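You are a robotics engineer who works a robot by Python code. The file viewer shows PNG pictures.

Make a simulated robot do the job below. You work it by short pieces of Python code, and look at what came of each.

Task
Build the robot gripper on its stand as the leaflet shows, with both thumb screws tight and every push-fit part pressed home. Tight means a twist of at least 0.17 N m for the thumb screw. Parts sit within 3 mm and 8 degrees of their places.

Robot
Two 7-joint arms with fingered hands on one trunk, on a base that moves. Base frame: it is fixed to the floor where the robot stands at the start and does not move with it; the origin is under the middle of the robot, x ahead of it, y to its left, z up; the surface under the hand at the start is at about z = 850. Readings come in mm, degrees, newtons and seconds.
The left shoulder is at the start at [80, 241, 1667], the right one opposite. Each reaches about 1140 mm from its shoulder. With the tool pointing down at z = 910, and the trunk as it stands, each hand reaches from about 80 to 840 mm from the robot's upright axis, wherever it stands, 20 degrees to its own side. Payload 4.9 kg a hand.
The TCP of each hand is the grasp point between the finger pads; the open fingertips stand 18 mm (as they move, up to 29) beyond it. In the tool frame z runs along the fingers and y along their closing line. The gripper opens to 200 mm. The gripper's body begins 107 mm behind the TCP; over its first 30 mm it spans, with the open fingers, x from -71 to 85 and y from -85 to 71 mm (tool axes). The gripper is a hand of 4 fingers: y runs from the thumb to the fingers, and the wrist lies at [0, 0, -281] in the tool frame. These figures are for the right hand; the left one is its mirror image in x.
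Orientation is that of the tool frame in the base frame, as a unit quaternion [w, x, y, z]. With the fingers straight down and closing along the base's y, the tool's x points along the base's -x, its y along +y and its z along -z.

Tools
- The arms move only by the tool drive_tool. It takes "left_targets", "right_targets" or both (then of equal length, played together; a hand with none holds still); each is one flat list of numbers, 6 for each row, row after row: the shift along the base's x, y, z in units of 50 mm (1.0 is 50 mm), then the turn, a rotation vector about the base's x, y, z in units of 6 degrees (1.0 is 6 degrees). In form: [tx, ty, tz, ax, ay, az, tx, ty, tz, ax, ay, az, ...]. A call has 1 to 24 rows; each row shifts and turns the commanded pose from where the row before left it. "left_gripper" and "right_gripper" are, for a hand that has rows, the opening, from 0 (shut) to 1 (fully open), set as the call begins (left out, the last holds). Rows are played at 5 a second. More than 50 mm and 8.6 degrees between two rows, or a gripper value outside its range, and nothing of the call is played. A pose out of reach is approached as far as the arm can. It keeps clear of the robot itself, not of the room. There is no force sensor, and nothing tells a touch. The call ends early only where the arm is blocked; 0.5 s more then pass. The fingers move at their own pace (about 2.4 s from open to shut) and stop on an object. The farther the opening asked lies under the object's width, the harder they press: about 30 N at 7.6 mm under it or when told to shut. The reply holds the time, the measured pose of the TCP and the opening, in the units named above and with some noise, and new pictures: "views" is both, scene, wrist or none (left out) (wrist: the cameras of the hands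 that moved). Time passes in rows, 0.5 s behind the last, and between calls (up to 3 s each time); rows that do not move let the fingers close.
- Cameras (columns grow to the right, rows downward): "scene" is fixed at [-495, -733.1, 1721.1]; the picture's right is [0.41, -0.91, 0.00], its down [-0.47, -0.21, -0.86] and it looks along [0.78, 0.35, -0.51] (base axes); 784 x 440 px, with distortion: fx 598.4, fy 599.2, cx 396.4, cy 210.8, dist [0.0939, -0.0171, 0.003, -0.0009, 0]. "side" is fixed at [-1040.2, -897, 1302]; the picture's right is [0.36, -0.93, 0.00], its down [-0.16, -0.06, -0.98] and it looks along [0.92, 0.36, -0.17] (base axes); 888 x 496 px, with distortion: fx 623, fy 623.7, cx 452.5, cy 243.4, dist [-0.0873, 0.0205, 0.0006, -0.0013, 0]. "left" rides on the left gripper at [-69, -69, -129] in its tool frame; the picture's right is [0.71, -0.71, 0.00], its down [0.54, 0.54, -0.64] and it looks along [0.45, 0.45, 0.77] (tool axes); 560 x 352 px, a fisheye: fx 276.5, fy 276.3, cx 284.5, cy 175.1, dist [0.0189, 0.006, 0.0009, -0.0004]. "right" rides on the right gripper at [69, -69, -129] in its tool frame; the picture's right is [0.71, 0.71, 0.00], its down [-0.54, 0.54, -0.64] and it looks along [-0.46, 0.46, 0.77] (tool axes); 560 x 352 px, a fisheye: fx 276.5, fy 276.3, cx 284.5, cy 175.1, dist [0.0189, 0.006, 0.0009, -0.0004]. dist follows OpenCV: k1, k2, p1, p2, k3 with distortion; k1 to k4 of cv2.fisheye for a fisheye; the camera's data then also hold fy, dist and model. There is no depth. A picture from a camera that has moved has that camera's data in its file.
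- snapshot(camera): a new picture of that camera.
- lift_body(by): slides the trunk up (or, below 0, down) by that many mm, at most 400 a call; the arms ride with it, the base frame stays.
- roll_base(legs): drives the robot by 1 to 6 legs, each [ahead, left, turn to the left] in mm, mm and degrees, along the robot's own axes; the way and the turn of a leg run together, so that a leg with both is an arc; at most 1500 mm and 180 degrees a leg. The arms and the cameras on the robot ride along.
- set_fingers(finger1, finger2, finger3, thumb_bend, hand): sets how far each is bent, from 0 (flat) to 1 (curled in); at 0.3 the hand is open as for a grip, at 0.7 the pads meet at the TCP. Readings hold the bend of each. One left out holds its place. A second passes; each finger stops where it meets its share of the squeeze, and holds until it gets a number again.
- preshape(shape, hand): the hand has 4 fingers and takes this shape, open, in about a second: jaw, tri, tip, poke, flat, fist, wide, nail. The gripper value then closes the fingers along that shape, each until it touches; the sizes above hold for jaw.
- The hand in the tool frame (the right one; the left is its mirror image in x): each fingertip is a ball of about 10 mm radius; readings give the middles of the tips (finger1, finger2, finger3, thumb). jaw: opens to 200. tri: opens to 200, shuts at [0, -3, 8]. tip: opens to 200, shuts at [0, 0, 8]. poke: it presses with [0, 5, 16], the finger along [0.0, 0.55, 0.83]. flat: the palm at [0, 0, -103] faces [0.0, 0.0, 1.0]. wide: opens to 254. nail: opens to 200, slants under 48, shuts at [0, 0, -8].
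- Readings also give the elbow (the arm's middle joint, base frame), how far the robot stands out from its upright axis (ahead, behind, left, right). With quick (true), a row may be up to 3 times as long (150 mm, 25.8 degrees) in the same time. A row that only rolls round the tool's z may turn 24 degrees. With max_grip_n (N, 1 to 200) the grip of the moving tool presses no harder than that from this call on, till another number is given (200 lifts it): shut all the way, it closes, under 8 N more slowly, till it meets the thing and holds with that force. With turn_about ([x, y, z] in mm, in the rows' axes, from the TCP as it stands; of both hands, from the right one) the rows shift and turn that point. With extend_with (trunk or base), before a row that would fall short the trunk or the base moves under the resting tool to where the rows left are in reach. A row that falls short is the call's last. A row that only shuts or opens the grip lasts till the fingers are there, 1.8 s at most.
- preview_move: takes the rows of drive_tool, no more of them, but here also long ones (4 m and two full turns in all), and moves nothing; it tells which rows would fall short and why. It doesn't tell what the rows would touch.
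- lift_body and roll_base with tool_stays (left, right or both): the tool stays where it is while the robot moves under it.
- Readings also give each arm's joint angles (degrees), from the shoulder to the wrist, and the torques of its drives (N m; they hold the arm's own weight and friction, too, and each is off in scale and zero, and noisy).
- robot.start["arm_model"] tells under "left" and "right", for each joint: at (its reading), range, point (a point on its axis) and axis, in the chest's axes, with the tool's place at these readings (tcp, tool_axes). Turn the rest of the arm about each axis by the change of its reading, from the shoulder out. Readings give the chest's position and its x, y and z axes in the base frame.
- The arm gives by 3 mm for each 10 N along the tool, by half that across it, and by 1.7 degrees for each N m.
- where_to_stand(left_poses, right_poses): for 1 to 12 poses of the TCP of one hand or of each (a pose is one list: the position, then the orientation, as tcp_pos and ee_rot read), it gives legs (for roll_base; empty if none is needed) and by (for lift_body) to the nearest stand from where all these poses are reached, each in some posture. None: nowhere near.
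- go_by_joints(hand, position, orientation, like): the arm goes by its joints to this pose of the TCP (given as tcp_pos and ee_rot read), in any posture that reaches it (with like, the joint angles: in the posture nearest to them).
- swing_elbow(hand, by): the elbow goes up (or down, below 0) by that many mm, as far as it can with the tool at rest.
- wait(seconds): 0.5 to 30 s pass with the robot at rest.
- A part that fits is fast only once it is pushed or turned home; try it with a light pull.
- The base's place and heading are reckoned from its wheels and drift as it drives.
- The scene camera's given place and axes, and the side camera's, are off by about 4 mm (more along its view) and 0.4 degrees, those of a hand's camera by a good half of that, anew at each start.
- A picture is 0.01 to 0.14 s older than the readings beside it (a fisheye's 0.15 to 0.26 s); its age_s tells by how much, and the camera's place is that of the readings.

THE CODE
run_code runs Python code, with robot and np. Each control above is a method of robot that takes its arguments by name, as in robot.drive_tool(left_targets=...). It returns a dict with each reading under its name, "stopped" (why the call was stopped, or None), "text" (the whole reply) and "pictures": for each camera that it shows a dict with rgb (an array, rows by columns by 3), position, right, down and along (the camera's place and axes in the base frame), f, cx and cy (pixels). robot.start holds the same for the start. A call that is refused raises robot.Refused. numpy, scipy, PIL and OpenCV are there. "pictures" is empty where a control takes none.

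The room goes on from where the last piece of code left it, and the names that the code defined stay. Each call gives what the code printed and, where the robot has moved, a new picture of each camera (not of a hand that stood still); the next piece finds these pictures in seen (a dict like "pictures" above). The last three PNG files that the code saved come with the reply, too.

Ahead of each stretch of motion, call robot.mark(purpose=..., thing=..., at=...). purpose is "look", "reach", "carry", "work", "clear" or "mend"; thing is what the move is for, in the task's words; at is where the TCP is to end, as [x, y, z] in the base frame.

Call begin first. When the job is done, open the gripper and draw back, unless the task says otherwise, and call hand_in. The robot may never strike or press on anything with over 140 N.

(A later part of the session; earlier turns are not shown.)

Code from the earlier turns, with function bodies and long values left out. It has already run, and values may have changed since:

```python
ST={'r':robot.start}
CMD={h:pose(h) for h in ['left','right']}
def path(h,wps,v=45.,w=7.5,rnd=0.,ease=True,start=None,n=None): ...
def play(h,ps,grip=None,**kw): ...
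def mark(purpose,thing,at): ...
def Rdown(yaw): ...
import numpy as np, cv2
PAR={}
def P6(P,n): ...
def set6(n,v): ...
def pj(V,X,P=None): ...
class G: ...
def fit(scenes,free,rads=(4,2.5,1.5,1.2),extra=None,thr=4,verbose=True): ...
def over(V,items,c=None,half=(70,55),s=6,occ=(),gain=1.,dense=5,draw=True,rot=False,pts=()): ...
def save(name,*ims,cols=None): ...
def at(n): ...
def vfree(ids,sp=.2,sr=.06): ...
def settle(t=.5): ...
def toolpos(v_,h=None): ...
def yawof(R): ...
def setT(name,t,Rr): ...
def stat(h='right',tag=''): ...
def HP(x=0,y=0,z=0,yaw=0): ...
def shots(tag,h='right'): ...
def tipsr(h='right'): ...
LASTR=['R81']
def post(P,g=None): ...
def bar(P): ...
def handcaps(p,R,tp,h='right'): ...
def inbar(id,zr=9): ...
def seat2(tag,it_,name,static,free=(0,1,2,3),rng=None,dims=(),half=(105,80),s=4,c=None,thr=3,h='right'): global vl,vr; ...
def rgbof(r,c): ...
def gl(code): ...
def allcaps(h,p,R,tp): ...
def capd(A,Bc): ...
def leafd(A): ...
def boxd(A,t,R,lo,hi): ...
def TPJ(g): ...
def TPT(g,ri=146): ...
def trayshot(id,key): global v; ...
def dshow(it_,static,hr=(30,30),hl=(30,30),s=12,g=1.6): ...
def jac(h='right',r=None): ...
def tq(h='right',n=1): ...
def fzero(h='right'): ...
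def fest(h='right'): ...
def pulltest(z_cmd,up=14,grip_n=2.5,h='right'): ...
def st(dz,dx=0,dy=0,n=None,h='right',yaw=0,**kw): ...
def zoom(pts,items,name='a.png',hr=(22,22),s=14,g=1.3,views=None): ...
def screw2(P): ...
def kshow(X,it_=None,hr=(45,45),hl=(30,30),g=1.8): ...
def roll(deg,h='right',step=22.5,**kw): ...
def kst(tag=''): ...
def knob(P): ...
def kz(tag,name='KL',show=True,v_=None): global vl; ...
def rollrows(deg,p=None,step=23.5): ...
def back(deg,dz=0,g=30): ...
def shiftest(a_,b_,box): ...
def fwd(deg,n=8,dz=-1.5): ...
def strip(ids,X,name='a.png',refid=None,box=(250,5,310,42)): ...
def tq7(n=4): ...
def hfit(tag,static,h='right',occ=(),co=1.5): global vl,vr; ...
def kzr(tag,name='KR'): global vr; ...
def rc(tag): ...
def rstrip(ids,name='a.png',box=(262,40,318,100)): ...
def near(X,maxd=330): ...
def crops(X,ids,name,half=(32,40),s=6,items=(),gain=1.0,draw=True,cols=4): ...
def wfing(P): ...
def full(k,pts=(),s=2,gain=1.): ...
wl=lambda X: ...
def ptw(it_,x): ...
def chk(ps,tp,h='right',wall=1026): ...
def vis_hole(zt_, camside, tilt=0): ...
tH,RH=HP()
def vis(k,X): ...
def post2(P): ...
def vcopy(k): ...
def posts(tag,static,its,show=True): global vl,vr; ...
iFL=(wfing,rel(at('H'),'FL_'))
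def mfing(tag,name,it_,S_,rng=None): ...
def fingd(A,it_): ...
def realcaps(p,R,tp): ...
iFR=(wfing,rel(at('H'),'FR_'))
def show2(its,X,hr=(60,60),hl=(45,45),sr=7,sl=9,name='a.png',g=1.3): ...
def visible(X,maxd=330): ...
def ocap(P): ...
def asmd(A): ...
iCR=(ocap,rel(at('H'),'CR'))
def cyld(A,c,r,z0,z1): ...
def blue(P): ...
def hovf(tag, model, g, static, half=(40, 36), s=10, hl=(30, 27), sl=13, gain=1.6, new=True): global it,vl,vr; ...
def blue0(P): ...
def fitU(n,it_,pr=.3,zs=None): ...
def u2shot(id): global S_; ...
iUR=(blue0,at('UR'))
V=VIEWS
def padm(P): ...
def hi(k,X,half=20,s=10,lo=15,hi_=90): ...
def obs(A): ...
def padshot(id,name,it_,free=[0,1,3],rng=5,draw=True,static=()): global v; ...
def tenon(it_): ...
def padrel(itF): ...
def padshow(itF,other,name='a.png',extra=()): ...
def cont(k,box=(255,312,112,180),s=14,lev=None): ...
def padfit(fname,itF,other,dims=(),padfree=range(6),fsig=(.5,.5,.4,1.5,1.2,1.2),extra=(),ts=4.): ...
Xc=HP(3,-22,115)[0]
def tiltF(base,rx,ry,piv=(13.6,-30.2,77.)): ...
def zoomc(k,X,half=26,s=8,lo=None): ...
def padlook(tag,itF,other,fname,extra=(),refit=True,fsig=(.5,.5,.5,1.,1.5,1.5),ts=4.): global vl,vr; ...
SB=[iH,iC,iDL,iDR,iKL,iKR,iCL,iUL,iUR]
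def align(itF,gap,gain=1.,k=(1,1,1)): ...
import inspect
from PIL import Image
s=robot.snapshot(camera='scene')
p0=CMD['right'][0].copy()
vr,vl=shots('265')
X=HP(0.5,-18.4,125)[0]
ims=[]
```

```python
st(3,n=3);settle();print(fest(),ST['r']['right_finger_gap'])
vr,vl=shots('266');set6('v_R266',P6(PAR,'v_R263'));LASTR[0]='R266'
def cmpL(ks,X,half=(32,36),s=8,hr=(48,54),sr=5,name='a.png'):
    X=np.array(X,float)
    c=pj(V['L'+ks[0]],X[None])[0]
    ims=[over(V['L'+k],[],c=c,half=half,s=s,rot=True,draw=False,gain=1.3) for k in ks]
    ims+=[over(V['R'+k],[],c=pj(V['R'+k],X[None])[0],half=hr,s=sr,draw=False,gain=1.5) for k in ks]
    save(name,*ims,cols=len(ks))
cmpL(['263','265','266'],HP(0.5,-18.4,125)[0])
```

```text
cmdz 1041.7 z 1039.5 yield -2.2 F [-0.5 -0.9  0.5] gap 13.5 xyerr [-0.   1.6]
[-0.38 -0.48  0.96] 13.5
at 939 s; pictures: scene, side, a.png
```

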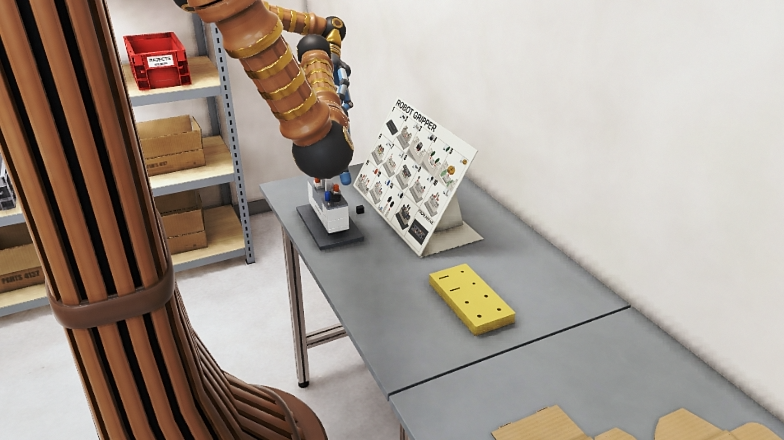

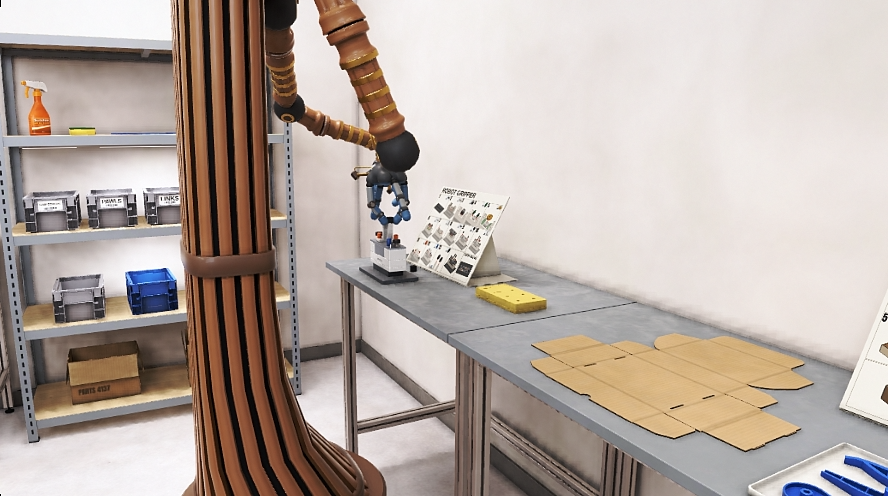

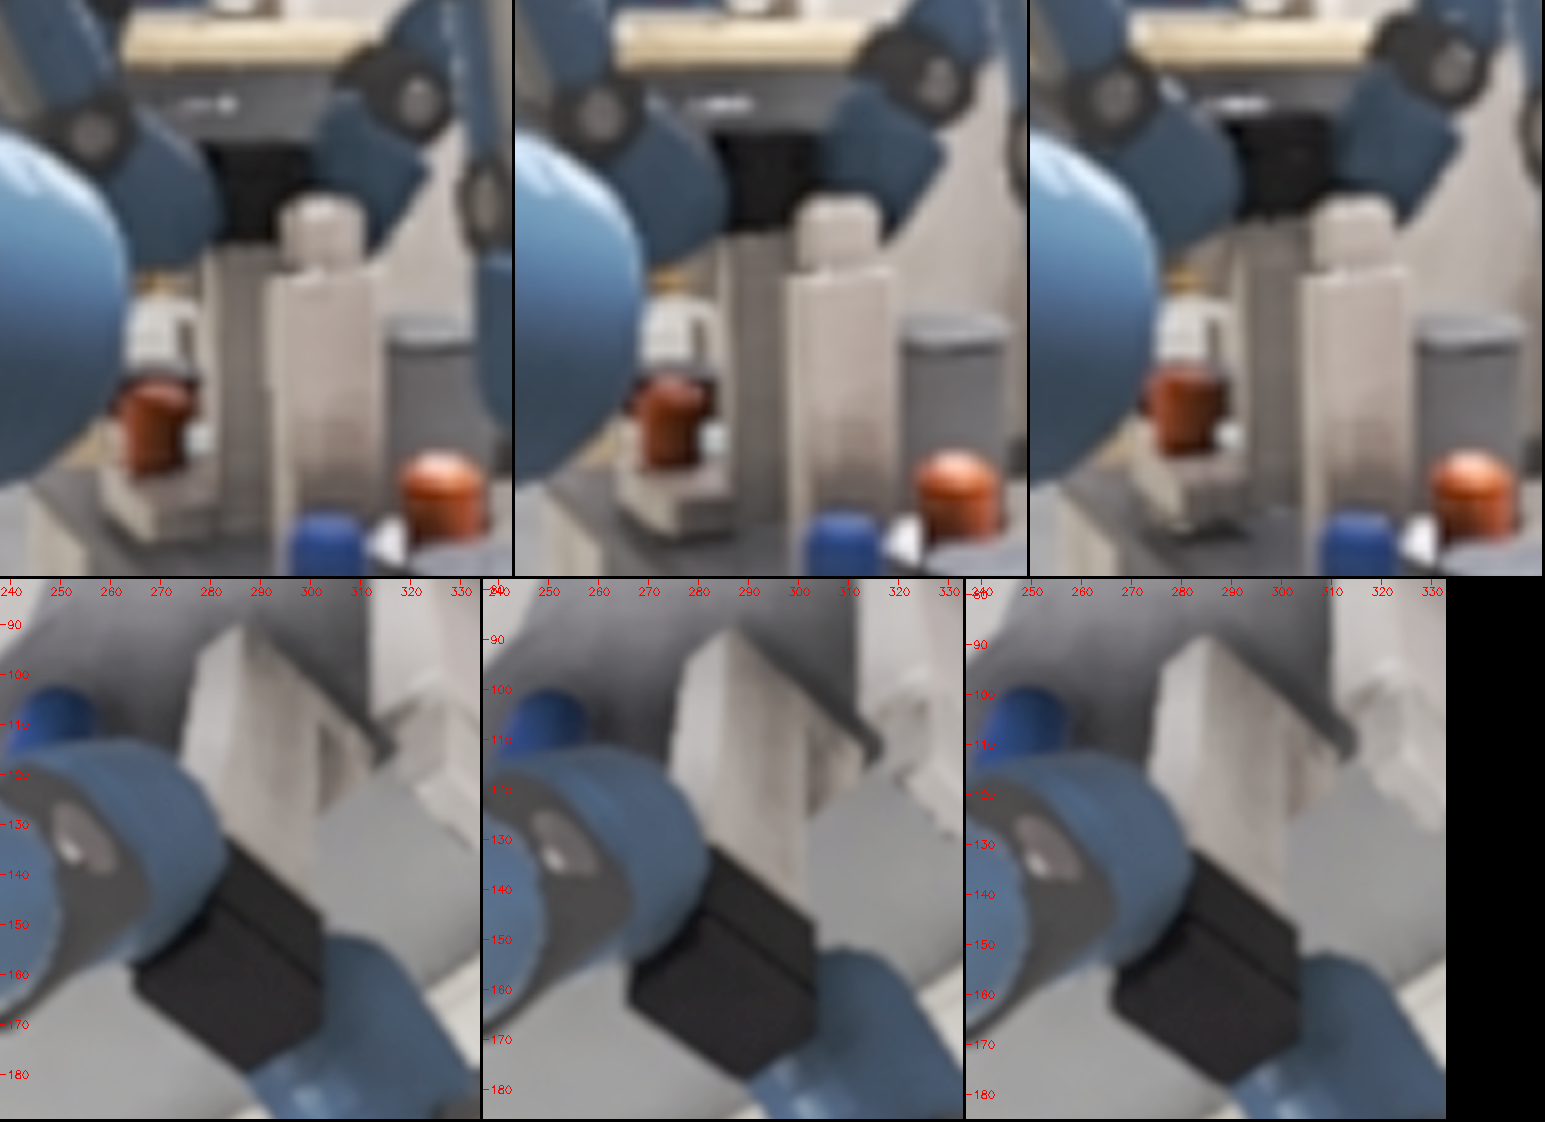

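```python
for k in ['R205','R206','R207','R208','R209','R210','R211','R212','R213']:
    if k in V:
        p,R=toolpos(V[k]);print(k,((p-tH)@RH).round(1),'yaw',round(yawof(R),1),'z',R[:,2].round(3),np.round(V[k]['tips']['right'],1).tolist() if 'tips' in V[k] else V[k].keys())
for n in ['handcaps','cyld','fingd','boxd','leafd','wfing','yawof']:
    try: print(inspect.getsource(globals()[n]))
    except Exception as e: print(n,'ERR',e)
print({k:round(PAR[k],2) for k in PAR if k.startswith('w') or k.startswith('pd') or k.startswith('cp') or k.startswith('cap')})
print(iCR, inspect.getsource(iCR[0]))
print(yawof(CMD['right'][1]))
```

```text
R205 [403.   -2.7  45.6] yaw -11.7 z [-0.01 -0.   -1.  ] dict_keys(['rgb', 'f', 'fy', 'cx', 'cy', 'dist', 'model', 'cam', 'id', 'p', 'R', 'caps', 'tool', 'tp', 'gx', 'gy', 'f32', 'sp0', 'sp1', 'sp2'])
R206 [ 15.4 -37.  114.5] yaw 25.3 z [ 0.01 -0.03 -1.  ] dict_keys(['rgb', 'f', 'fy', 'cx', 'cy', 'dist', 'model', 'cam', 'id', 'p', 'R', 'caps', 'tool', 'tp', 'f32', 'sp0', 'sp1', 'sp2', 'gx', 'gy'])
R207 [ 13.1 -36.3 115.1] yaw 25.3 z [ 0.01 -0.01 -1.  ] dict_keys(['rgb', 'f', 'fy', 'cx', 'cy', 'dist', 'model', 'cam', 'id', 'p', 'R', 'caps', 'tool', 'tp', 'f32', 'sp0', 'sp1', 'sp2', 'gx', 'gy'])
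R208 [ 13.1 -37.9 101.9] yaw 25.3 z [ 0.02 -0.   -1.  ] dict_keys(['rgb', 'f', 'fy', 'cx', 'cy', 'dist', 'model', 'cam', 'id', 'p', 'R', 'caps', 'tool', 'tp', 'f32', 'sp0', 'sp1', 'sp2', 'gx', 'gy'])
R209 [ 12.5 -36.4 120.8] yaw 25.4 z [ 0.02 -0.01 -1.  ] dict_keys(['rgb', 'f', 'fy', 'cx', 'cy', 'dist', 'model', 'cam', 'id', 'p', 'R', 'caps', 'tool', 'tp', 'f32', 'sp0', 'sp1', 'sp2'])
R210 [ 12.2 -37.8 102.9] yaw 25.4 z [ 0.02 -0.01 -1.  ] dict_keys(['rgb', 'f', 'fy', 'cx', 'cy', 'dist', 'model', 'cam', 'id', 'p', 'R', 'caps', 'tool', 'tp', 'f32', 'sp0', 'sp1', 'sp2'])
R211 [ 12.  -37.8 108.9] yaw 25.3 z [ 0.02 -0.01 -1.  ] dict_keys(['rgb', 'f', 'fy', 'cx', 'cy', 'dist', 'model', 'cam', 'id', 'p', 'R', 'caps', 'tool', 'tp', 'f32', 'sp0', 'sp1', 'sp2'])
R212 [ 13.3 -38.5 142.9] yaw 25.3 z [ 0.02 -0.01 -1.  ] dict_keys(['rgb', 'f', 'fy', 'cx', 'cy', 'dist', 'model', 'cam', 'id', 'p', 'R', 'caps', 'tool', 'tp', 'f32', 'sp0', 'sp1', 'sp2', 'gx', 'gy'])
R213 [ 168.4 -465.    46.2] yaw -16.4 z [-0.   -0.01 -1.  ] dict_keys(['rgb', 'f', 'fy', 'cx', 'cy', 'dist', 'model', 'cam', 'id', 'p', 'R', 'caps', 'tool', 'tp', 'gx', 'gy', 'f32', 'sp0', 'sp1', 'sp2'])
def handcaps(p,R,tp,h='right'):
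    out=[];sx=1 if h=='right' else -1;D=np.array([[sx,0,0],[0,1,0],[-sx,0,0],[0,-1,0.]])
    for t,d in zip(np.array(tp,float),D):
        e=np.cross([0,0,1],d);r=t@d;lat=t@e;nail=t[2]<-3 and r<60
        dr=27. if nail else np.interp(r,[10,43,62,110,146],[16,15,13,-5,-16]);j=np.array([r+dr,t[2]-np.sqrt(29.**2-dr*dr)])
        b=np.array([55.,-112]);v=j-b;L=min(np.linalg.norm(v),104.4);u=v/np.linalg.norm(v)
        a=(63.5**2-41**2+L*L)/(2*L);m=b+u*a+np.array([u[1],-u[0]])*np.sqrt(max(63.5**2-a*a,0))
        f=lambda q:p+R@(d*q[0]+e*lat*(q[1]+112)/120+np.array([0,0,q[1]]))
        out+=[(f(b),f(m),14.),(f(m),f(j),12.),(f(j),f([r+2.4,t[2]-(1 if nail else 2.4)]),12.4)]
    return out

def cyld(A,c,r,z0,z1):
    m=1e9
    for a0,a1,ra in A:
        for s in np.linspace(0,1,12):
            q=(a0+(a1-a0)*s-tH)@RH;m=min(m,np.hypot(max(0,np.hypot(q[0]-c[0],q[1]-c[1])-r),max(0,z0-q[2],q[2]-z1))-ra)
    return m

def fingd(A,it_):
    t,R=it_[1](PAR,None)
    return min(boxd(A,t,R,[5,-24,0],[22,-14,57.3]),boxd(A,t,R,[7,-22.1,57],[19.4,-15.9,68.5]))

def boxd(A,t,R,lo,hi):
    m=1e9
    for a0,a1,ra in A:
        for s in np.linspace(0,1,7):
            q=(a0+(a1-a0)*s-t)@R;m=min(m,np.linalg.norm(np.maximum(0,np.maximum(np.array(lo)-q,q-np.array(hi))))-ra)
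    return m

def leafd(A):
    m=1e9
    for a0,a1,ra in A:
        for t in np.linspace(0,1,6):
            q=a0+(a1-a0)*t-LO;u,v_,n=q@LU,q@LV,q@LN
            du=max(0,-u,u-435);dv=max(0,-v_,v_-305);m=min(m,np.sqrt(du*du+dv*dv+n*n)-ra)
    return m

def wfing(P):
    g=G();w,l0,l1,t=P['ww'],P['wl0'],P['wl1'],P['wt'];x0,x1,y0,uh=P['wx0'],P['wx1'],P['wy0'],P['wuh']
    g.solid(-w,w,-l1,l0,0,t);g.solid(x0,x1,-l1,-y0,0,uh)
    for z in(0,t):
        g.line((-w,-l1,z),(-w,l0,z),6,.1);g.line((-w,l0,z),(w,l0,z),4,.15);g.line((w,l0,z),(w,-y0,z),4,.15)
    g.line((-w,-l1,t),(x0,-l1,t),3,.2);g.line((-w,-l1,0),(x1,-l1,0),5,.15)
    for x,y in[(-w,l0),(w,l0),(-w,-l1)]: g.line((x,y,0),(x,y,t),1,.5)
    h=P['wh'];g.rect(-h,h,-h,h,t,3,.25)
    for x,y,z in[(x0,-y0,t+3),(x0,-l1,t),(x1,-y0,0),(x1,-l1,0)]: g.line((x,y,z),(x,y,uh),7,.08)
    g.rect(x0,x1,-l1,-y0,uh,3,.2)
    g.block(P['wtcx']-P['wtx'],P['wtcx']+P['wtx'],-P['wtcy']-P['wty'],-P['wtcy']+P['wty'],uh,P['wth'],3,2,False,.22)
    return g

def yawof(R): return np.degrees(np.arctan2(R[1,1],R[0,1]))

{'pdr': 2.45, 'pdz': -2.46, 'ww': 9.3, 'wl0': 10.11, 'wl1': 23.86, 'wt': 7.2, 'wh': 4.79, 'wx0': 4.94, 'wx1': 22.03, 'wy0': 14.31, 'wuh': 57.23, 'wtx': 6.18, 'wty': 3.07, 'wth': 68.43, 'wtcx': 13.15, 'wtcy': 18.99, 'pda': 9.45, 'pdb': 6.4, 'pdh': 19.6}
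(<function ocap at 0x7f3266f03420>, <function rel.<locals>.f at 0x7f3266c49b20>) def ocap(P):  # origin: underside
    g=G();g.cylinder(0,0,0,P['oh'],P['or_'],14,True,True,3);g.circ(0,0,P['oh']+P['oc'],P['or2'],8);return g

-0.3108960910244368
at 939 s; pictures: none, as the robot has not moved
```

```python
def padd(A,c=(0.5,-18.4)): return boxd(A,tH,RH,[c[0]-9.5,c[1]-6.4,134],[c[0]+9.5,c[1]+6.4,153.6])
def Hw(x,y,z): return tH+RH@np.array([x,y,z],float)
def pchk(ps,tp,off=np.array([0.3,2.,-3.]),pads=((0.5,-18.4),)):
    m={}
    for p_,R_ in ps:
        A=allcaps('right',p_+off,R_,tp);o=obs(A)
        for i,c in enumerate(pads): o['pad%d'%i]=padd(A,c)
        for k in o: m[k]=min(m.get(k,1e9),o[k])
    print({k:round(v_,1) for k,v_ in m.items()})
print(toolpos(V['R210'])[0],V['R210']['tool']['right'][0])
print('tool now',(toolpos(vr)[0]-tH)@RH, toolpos(vr)[0]-CMD['right'][0])
pc=CMD['right'][0]+[0,0,-5.2];Rc=CMD['right'][1]
OFF=np.array([0.,2.,-2.5])
tgt=Hw(13.2,-37.2,106)-OFF
wps=[(pc+[2,-17,-2],None),(Hw(12,-39,126)-OFF,Rdown(25.3)),(tgt,Rdown(25.3))]
ps=path('right',wps,v=8,w=5,rnd=.6,start=(pc,Rc))
for p_,R_ in ps:
    A=allcaps('right',p_+OFF,R_,TPT(26,116));o=obs(A);print(((p_+OFF-tH)@RH).round(1),round(yawof(R_),1),'pad %.1f'%padd(A),{k:round(o[k],1) for k in o if o[k]<15})
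chk(ps,TPT(26,116))
```

```text
[545.03 416.04 986.97] [544.82 416.03 988.09]
tool now [  1.49 -18.43 152.69] [ 0.39  1.93 -4.91]
[  1.6 -21.8 149.5] -0.3 pad 2.3 {'fR': np.float64(6.3)}
[  2.7 -29.3 148.6] -0.3 pad 2.3 {'fR': np.float64(6.6)}
[  4.  -34.8 146.8] 0.6 pad 4.5 {'fR': np.float64(8.0)}
[  5.4 -36.1 143.1] 5.2 pad 5.9 {'fR': np.float64(8.5)}
[  7.  -36.8 139.2] 9.9 pad 7.2 {'fR': np.float64(9.4)}
[  8.5 -37.4 135.2] 14.5 pad 9.2 {'fR': np.float64(10.7)}
[ 10.  -38.1 131.2] 19.2 pad 12.1 {'fR': np.float64(12.0)}
[ 11.5 -38.7 127.1] 23.8 pad 15.2 {'cR': np.float64(13.7), 'uR': np.float64(12.6), 'fR': np.float64(12.4)}
[ 12.3 -38.5 120.8] 25.3 pad 17.7 {'kR': np.float64(13.7), 'cR': np.float64(9.8), 'uR': np.float64(6.3), 'fR': np.float64(12.9)}
[ 12.8 -37.9 113.2] 25.3 pad 19.7 {'kR': np.float64(9.7), 'cR': np.float64(6.5), 'uR': np.float64(-1.3), 'fR': np.float64(13.4)}
[ 13.1 -37.4 107.9] 25.3 pad 21.3 {'kR': np.float64(8.2), 'cR': np.float64(5.9), 'uR': np.float64(-6.6), 'fR': np.float64(13.2)}
[ 13.2 -37.2 106. ] 25.3 pad 21.9 {'kR': np.float64(8.0), 'cR': np.float64(6.0), 'uR': np.float64(-8.5), 'fR': np.float64(13.0), 'cov': np.float64(14.6)}
clear leaflet 130 wall 409 other hand 140
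at 939 s; pictures: none, as the robot has not moved
```

```python
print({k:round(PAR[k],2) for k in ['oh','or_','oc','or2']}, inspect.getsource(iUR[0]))
print({k:round(PAR[k],2) for k in PAR if k.startswith('u') and '.' not in k}, [k for k in PAR if k.startswith('b') and '.' not in k])
for g in(18,):
  for z in(103,105):
    for yw in range(-60,91,10):
        A=allcaps('right',Hw(13.2,-37.2,z),Rdown(yw),TPT(g,116));o=obs(A);o['pad']=padd(A)
        print(g,z,yw,{k:round(float(o[k]),1) for k in o if o[k]<12 and k!='cR'},'leaf %.0f'%leafd(A))
```

```text
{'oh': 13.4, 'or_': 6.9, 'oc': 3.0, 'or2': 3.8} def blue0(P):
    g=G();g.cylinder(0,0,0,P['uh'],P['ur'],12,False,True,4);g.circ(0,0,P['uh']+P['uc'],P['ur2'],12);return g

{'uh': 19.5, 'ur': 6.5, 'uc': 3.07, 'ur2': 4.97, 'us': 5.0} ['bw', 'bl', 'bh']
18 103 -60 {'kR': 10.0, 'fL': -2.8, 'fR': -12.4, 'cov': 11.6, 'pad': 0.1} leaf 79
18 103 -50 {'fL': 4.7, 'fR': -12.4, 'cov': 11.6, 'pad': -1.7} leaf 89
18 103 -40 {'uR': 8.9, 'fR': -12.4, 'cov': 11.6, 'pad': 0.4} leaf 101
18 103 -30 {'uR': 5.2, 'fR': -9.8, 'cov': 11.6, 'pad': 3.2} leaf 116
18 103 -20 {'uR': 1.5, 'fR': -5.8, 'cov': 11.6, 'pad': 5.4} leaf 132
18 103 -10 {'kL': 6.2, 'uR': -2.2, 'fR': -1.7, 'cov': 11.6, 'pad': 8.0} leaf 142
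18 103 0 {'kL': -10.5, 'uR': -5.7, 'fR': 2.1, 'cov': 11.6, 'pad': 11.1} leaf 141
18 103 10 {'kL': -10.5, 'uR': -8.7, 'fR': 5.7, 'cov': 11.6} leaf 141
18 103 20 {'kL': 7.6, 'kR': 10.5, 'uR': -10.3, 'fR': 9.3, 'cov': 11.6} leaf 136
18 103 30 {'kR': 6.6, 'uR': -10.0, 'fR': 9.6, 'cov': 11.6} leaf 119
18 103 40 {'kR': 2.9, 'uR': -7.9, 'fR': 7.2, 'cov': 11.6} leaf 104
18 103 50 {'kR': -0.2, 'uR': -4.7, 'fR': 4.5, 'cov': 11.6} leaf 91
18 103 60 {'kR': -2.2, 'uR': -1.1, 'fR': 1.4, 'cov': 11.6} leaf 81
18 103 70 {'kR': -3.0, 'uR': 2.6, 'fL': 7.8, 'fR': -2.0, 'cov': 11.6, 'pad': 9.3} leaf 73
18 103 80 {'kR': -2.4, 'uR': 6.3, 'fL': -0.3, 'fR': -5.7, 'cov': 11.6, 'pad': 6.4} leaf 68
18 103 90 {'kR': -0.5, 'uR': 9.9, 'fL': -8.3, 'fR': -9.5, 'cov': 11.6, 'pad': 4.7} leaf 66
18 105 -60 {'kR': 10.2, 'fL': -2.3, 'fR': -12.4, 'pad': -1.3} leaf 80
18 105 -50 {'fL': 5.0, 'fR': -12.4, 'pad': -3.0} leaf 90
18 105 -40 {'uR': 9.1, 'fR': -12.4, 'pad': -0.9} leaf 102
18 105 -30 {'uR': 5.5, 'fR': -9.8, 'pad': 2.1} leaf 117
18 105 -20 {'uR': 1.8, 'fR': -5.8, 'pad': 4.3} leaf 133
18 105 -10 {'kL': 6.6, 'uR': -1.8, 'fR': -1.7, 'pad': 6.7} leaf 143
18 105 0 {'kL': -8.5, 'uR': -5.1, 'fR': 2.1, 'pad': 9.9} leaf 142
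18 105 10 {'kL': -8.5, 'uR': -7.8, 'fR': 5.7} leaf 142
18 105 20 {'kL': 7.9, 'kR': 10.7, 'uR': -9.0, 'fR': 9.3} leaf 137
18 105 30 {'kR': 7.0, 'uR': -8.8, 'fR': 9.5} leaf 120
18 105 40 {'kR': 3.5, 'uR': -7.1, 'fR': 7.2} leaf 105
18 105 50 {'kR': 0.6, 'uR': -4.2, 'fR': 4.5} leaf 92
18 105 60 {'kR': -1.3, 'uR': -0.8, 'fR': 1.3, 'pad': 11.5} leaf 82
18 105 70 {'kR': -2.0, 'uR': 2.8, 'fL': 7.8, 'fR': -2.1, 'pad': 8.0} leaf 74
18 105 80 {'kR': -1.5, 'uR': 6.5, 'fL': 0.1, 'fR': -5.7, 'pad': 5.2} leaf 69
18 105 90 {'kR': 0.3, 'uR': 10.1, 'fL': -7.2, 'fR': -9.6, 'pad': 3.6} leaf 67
at 939 s; pictures: none, as the robot has not moved
```

```python
X=Hw(13.2,-37.2,92);c=pj(V['L263'],X[None])[0];print(c, pj(V['L263'],X[None]+[0,0,10])[0])
ks=['L244','L246','L250','L254','L257','L259','L261','L262','L263','L264','L265','L266']
save('a.png',*[over(V[k],[],c=c,half=(12,18),s=11,rot=True,draw=False,gain=1.5) for k in ks],cols=6)
for k in ks:
    im=V[k]['rgb'].astype(float);x0,y0=int(c[0])-9,int(c[1])-14;q=im[y0:y0+28,x0:x0+18]
    w=np.clip(q[...,0]-(q[...,1]+q[...,2])/2-22,0,30);yy,xx=np.mgrid[:28,:18]
    print(k,round((w*xx).sum()/w.sum()+x0,2),round((w*yy).sum()/w.sum()+y0,2),round(w.sum()))
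```

```text
[317.61  87.39] [317.64  93.38]
L244 319.0 88.48 2062
L246 319.05 88.48 1902
L250 319.16 88.38 2124
L254 318.86 88.64 2044
L257 319.1 89.14 2326
L259 319.47 89.21 1804
L261 319.96 88.86 1936
L262 319.78 89.03 2028
L263 319.79 89.04 1992
L264 319.87 89.27 1718
L265 319.71 89.59 1847
L266 319.92 90.9 2042
at 939 s; pictures: a.png
```

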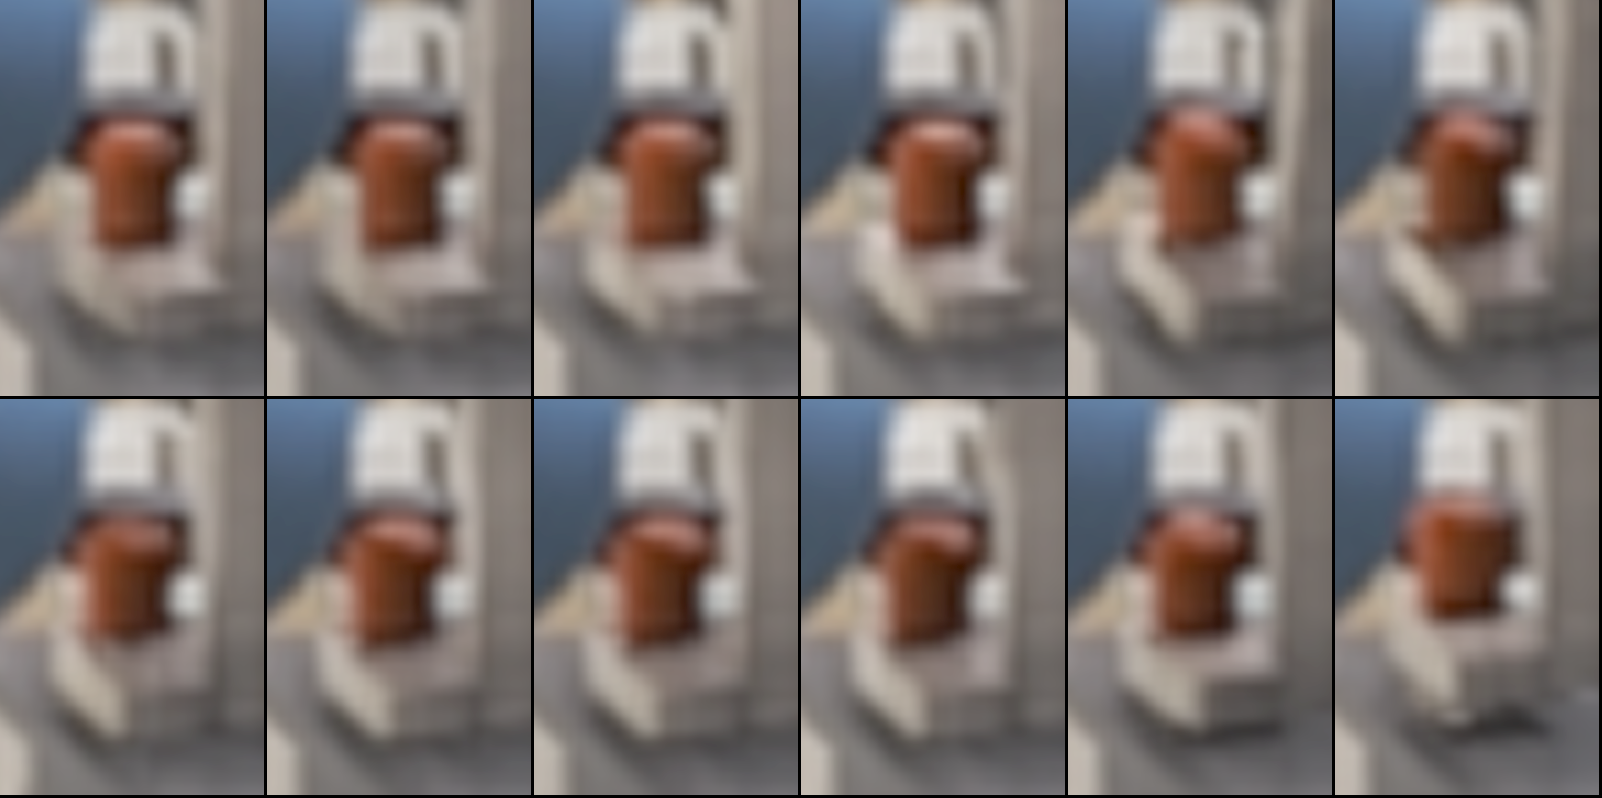

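```python
print({k:round(PAR[k],2) for k in ['pz1','pz2','pz3','pa1','pb1','pa2','pch','pr','pr2','pzc']})
ks=[k for k in ['L206','L207','L208','L209','L210','L211','L212'] if k in V]
for k in ks: print(k,V[k]['p'].round(1))
X=Hw(13.2,-37.2,92)
save('a.png',*[over(V[k],[],c=pj(V[k],X[None])[0],half=(18,22),s=10,rot=True,draw=False,gain=1.5) for k in ks],cols=4)
save('b.png',over(V['L266'],[],c=pj(V['L266'],X[None]+[0,0,20])[0],half=(30,40),s=12,rot=True,draw=False,gain=1.5),over(V['L244'],[],c=pj(V['L266'],X[None]+[0,0,20])[0],half=(30,40),s=12,rot=True,draw=False,gain=1.5),cols=2)
```

```text
{'pz1': 75.0, 'pz2': 83.8, 'pz3': 93.7, 'pa1': 7.91, 'pb1': 6.77, 'pa2': 4.92, 'pch': 1.0, 'pr': 3.1, 'pr2': 1.51, 'pzc': 2.0}
L206 [ 695.   834.6 1084. ]
L207 [ 695.   834.7 1084. ]
L208 [ 695.   834.8 1083.9]
L209 [ 695.   834.7 1084. ]
L210 [ 695.1  834.7 1084. ]
L211 [ 695.   834.8 1083.9]
L212 [ 695.1  834.7 1083.9]
at 939 s; pictures: a.png, b.png
```

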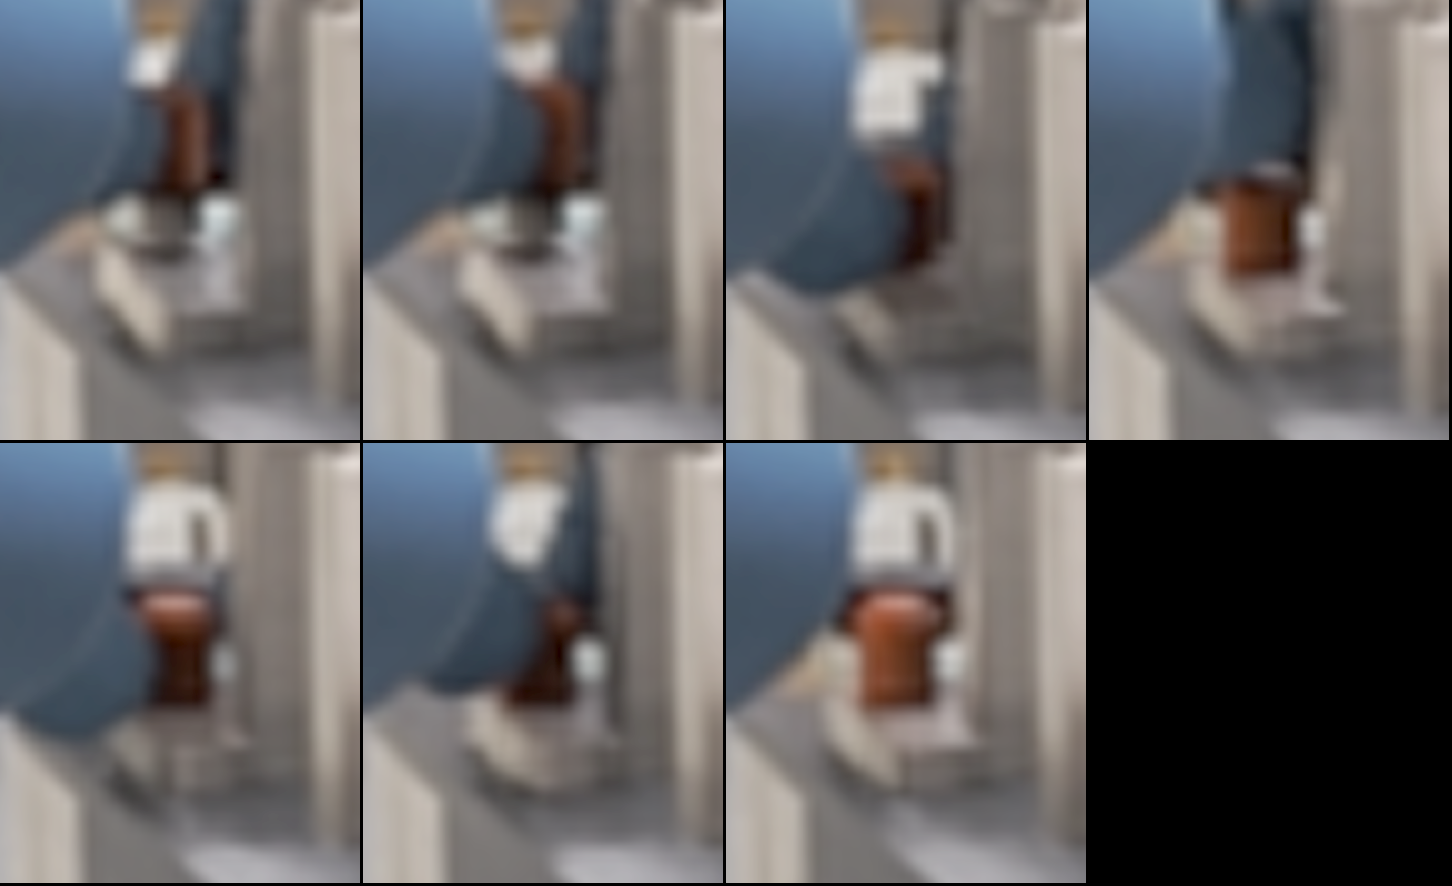

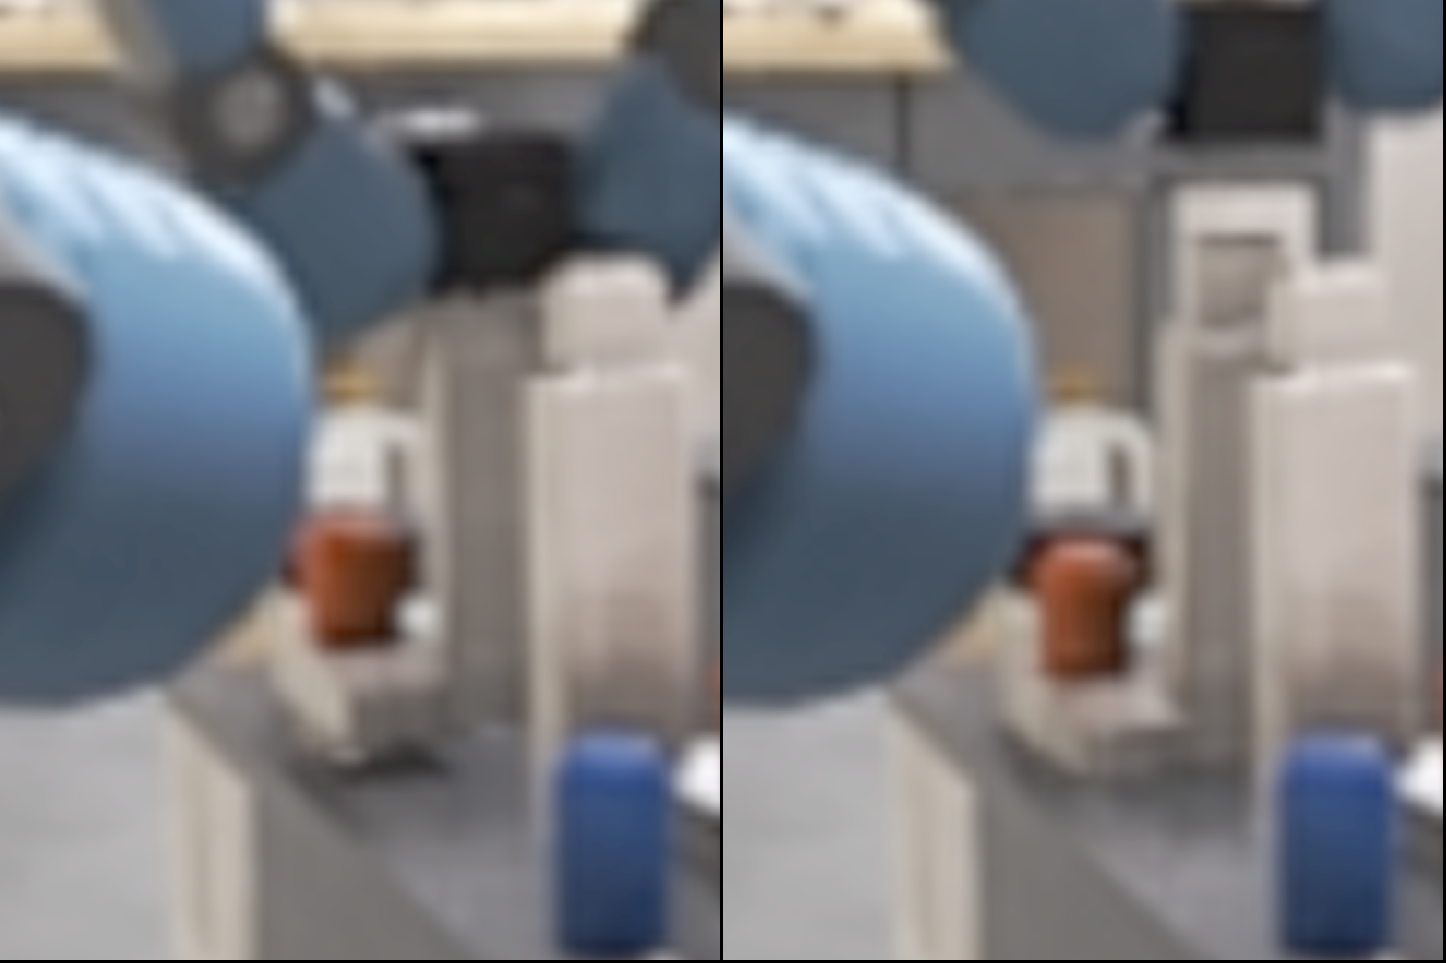

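```python
p0=CMD['right'][0].copy()
mark('mend','right finger back on its post',p0+[0,0,-5.2])
st(-5.2,n=4);settle()
vr,vl=shots('267');set6('v_R267',P6(PAR,'v_R263'));LASTR[0]='R267';print(fest())
OFF=np.array([0.,1.7,-3.])
tgt=Hw(13.2,-37.2,124)-OFF
pc,Rc=CMD['right']
ps=path('right',[(pc+[2,-17,-1],None),(Hw(13,-39,134)-OFF,Rdown(20))],v=9,w=6,rnd=.6)
pchk(ps,TPT(26,116),OFF)
ps2=path('right',[(tgt,Rdown(20))],v=4,start=ps[-1]);pchk(ps2,TPT(0,116),OFF)
cmpL(['244','266','267'],Hw(6,-28,110),half=(30,40),s=8)
```

```text
cmdz 1036.5 z 1034.8 yield -1.7 F [ 0.8 -0.3  0.1] gap 13.7 xyerr [-1.1  2.6]
[ 0.55 -0.62 -0.37]
{'kL': np.float64(21.5), 'kR': np.float64(24.9), 'cL': np.float64(30.7), 'cR': np.float64(20.2), 'uL': np.float64(33.0), 'uR': np.float64(19.5), 'fL': np.float64(26.7), 'fR': np.float64(6.3), 'cov': np.float64(42.6), 'std': np.float64(137.0), 'pad0': np.float64(2.3)}
{'kL': np.float64(18.0), 'kR': np.float64(20.7), 'cL': np.float64(25.9), 'cR': np.float64(5.8), 'uL': np.float64(37.1), 'uR': np.float64(12.0), 'fL': np.float64(31.9), 'fR': np.float64(5.0), 'cov': np.float64(32.6), 'std': np.float64(127.0), 'pad0': np.float64(6.2)}
at 940 s; pictures: scene, right, side, a.png
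```

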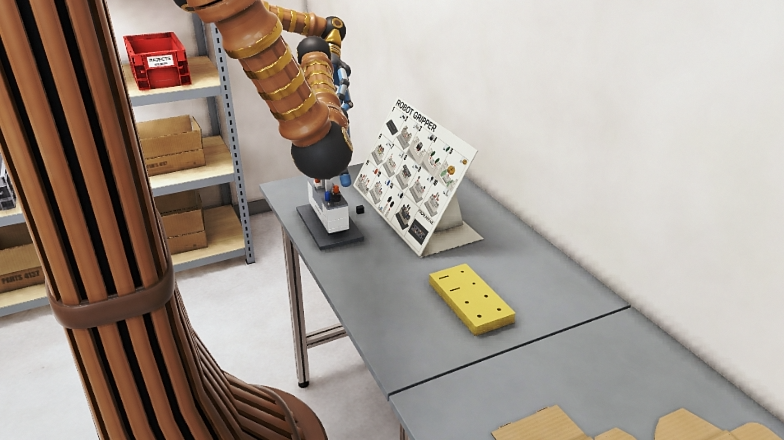

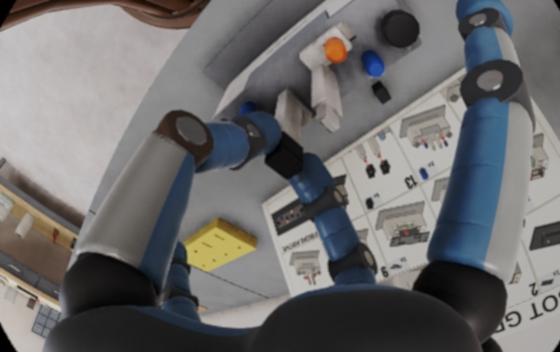

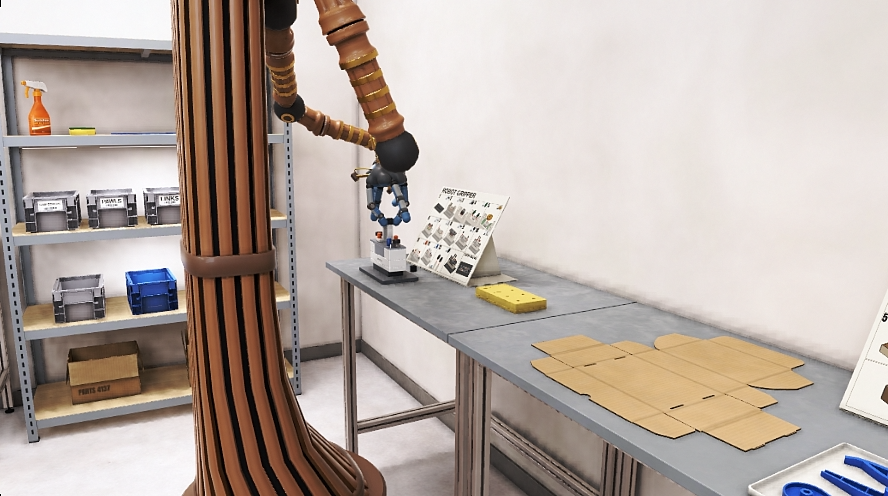

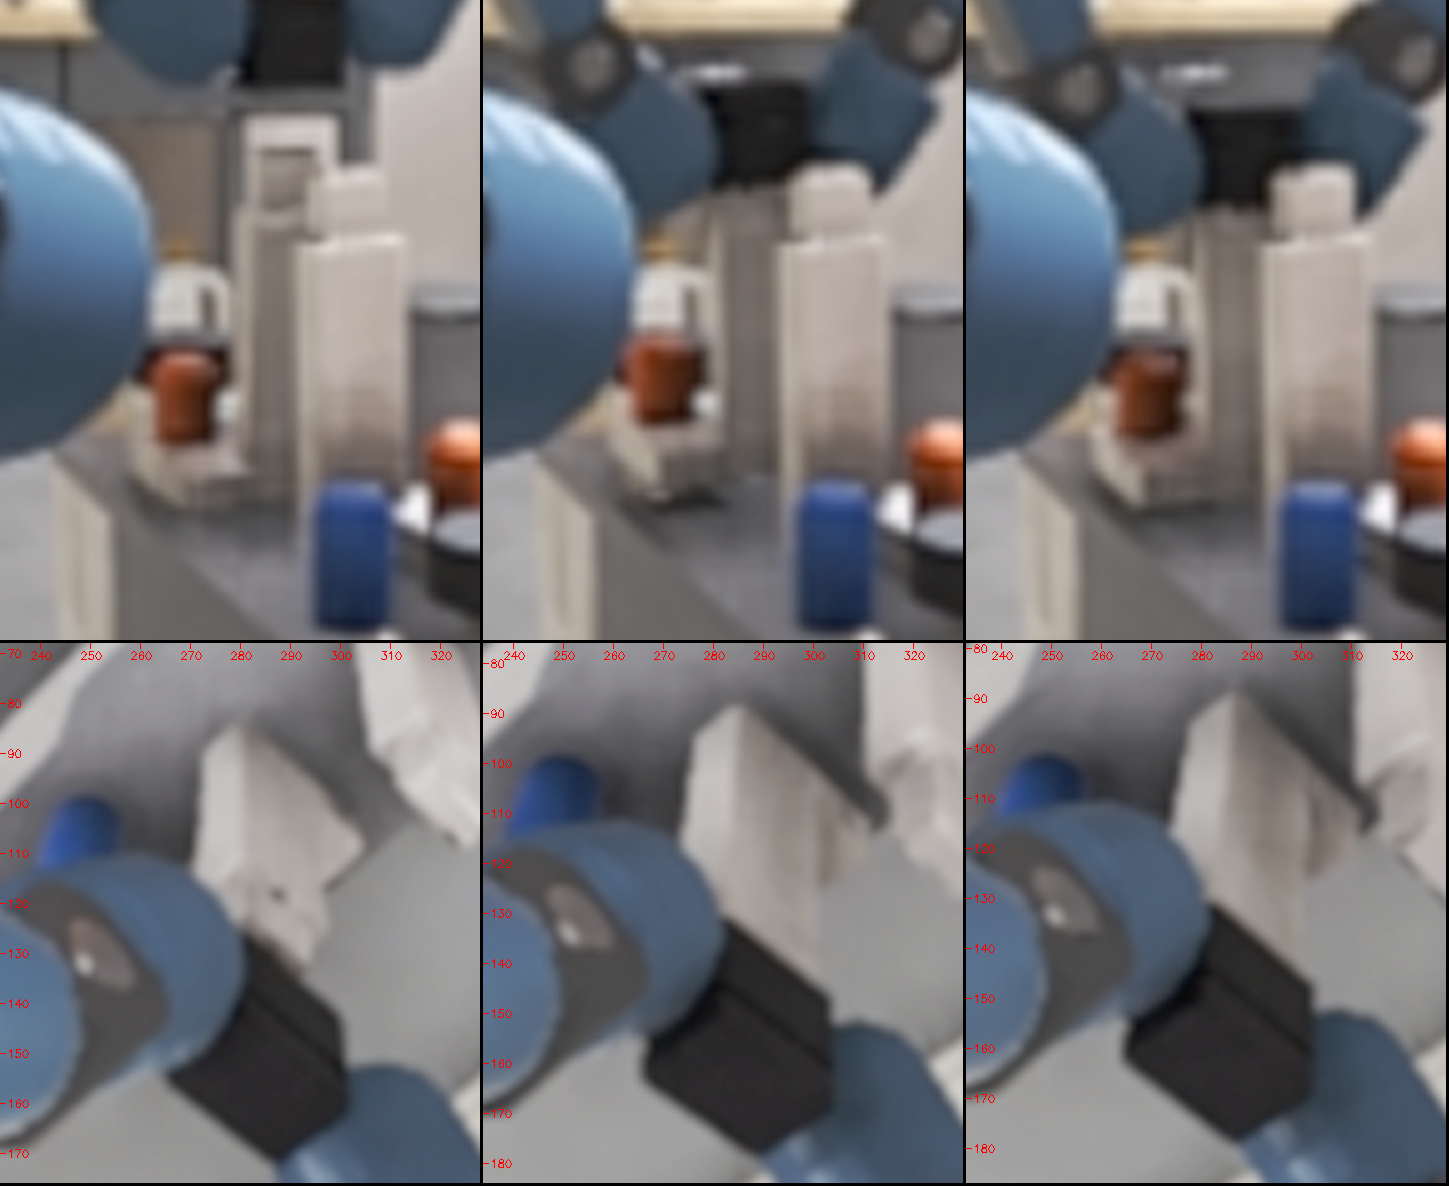

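```python
mark('mend','right orange cap',tgt)
play('right',[CMD['right']],grip=27/200,max_grip_n=40)
print(ST['r']['right_finger_gap'])
play('right',ps)
play('right',ps2,grip=0);settle();tipsr();fzero()
vr,vl=shots('268');set6('v_'+vr['id'],P6(PAR,'v_'+LASTR[0])*[0,0,0,0,0,1]);LASTR[0]=vr['id']
iPad1=(padm,at('PA'));setT('PA',Hw(0.5,-18.4,134),RH)
fit([(vr,SB+[iFL],[iFR,iPad1,iCR]),(vl,SB+[iFL],[iFR,iPad1,iCR])],vfree([vr['id'],vl['id']],1.5,.3),rads=(3.5,2,1.3),verbose=False)
print('tool',(toolpos(vr)[0]-tH)@RH,'tool-cmd',toolpos(vr)[0]-CMD['right'][0])
show2([iFR,iPad1,iCR,iFL],Hw(8,-30,112),hr=(60,60),hl=(40,40),sr=7,sl=10)
```

```text
25.7
[[131.3, 0.1, -1.4], [0.6, 6.7, 7.6], [-129.3, -0.1, -1.1], [0.1, -6.7, 6.6]] [0.14, 0.71, 0.17, 0.7] 0.3
tool [ 12.85 -36.38 123.79] tool-cmd [-0.33  2.54 -3.21]
at 946 s; pictures: scene, right, side, a.png
```

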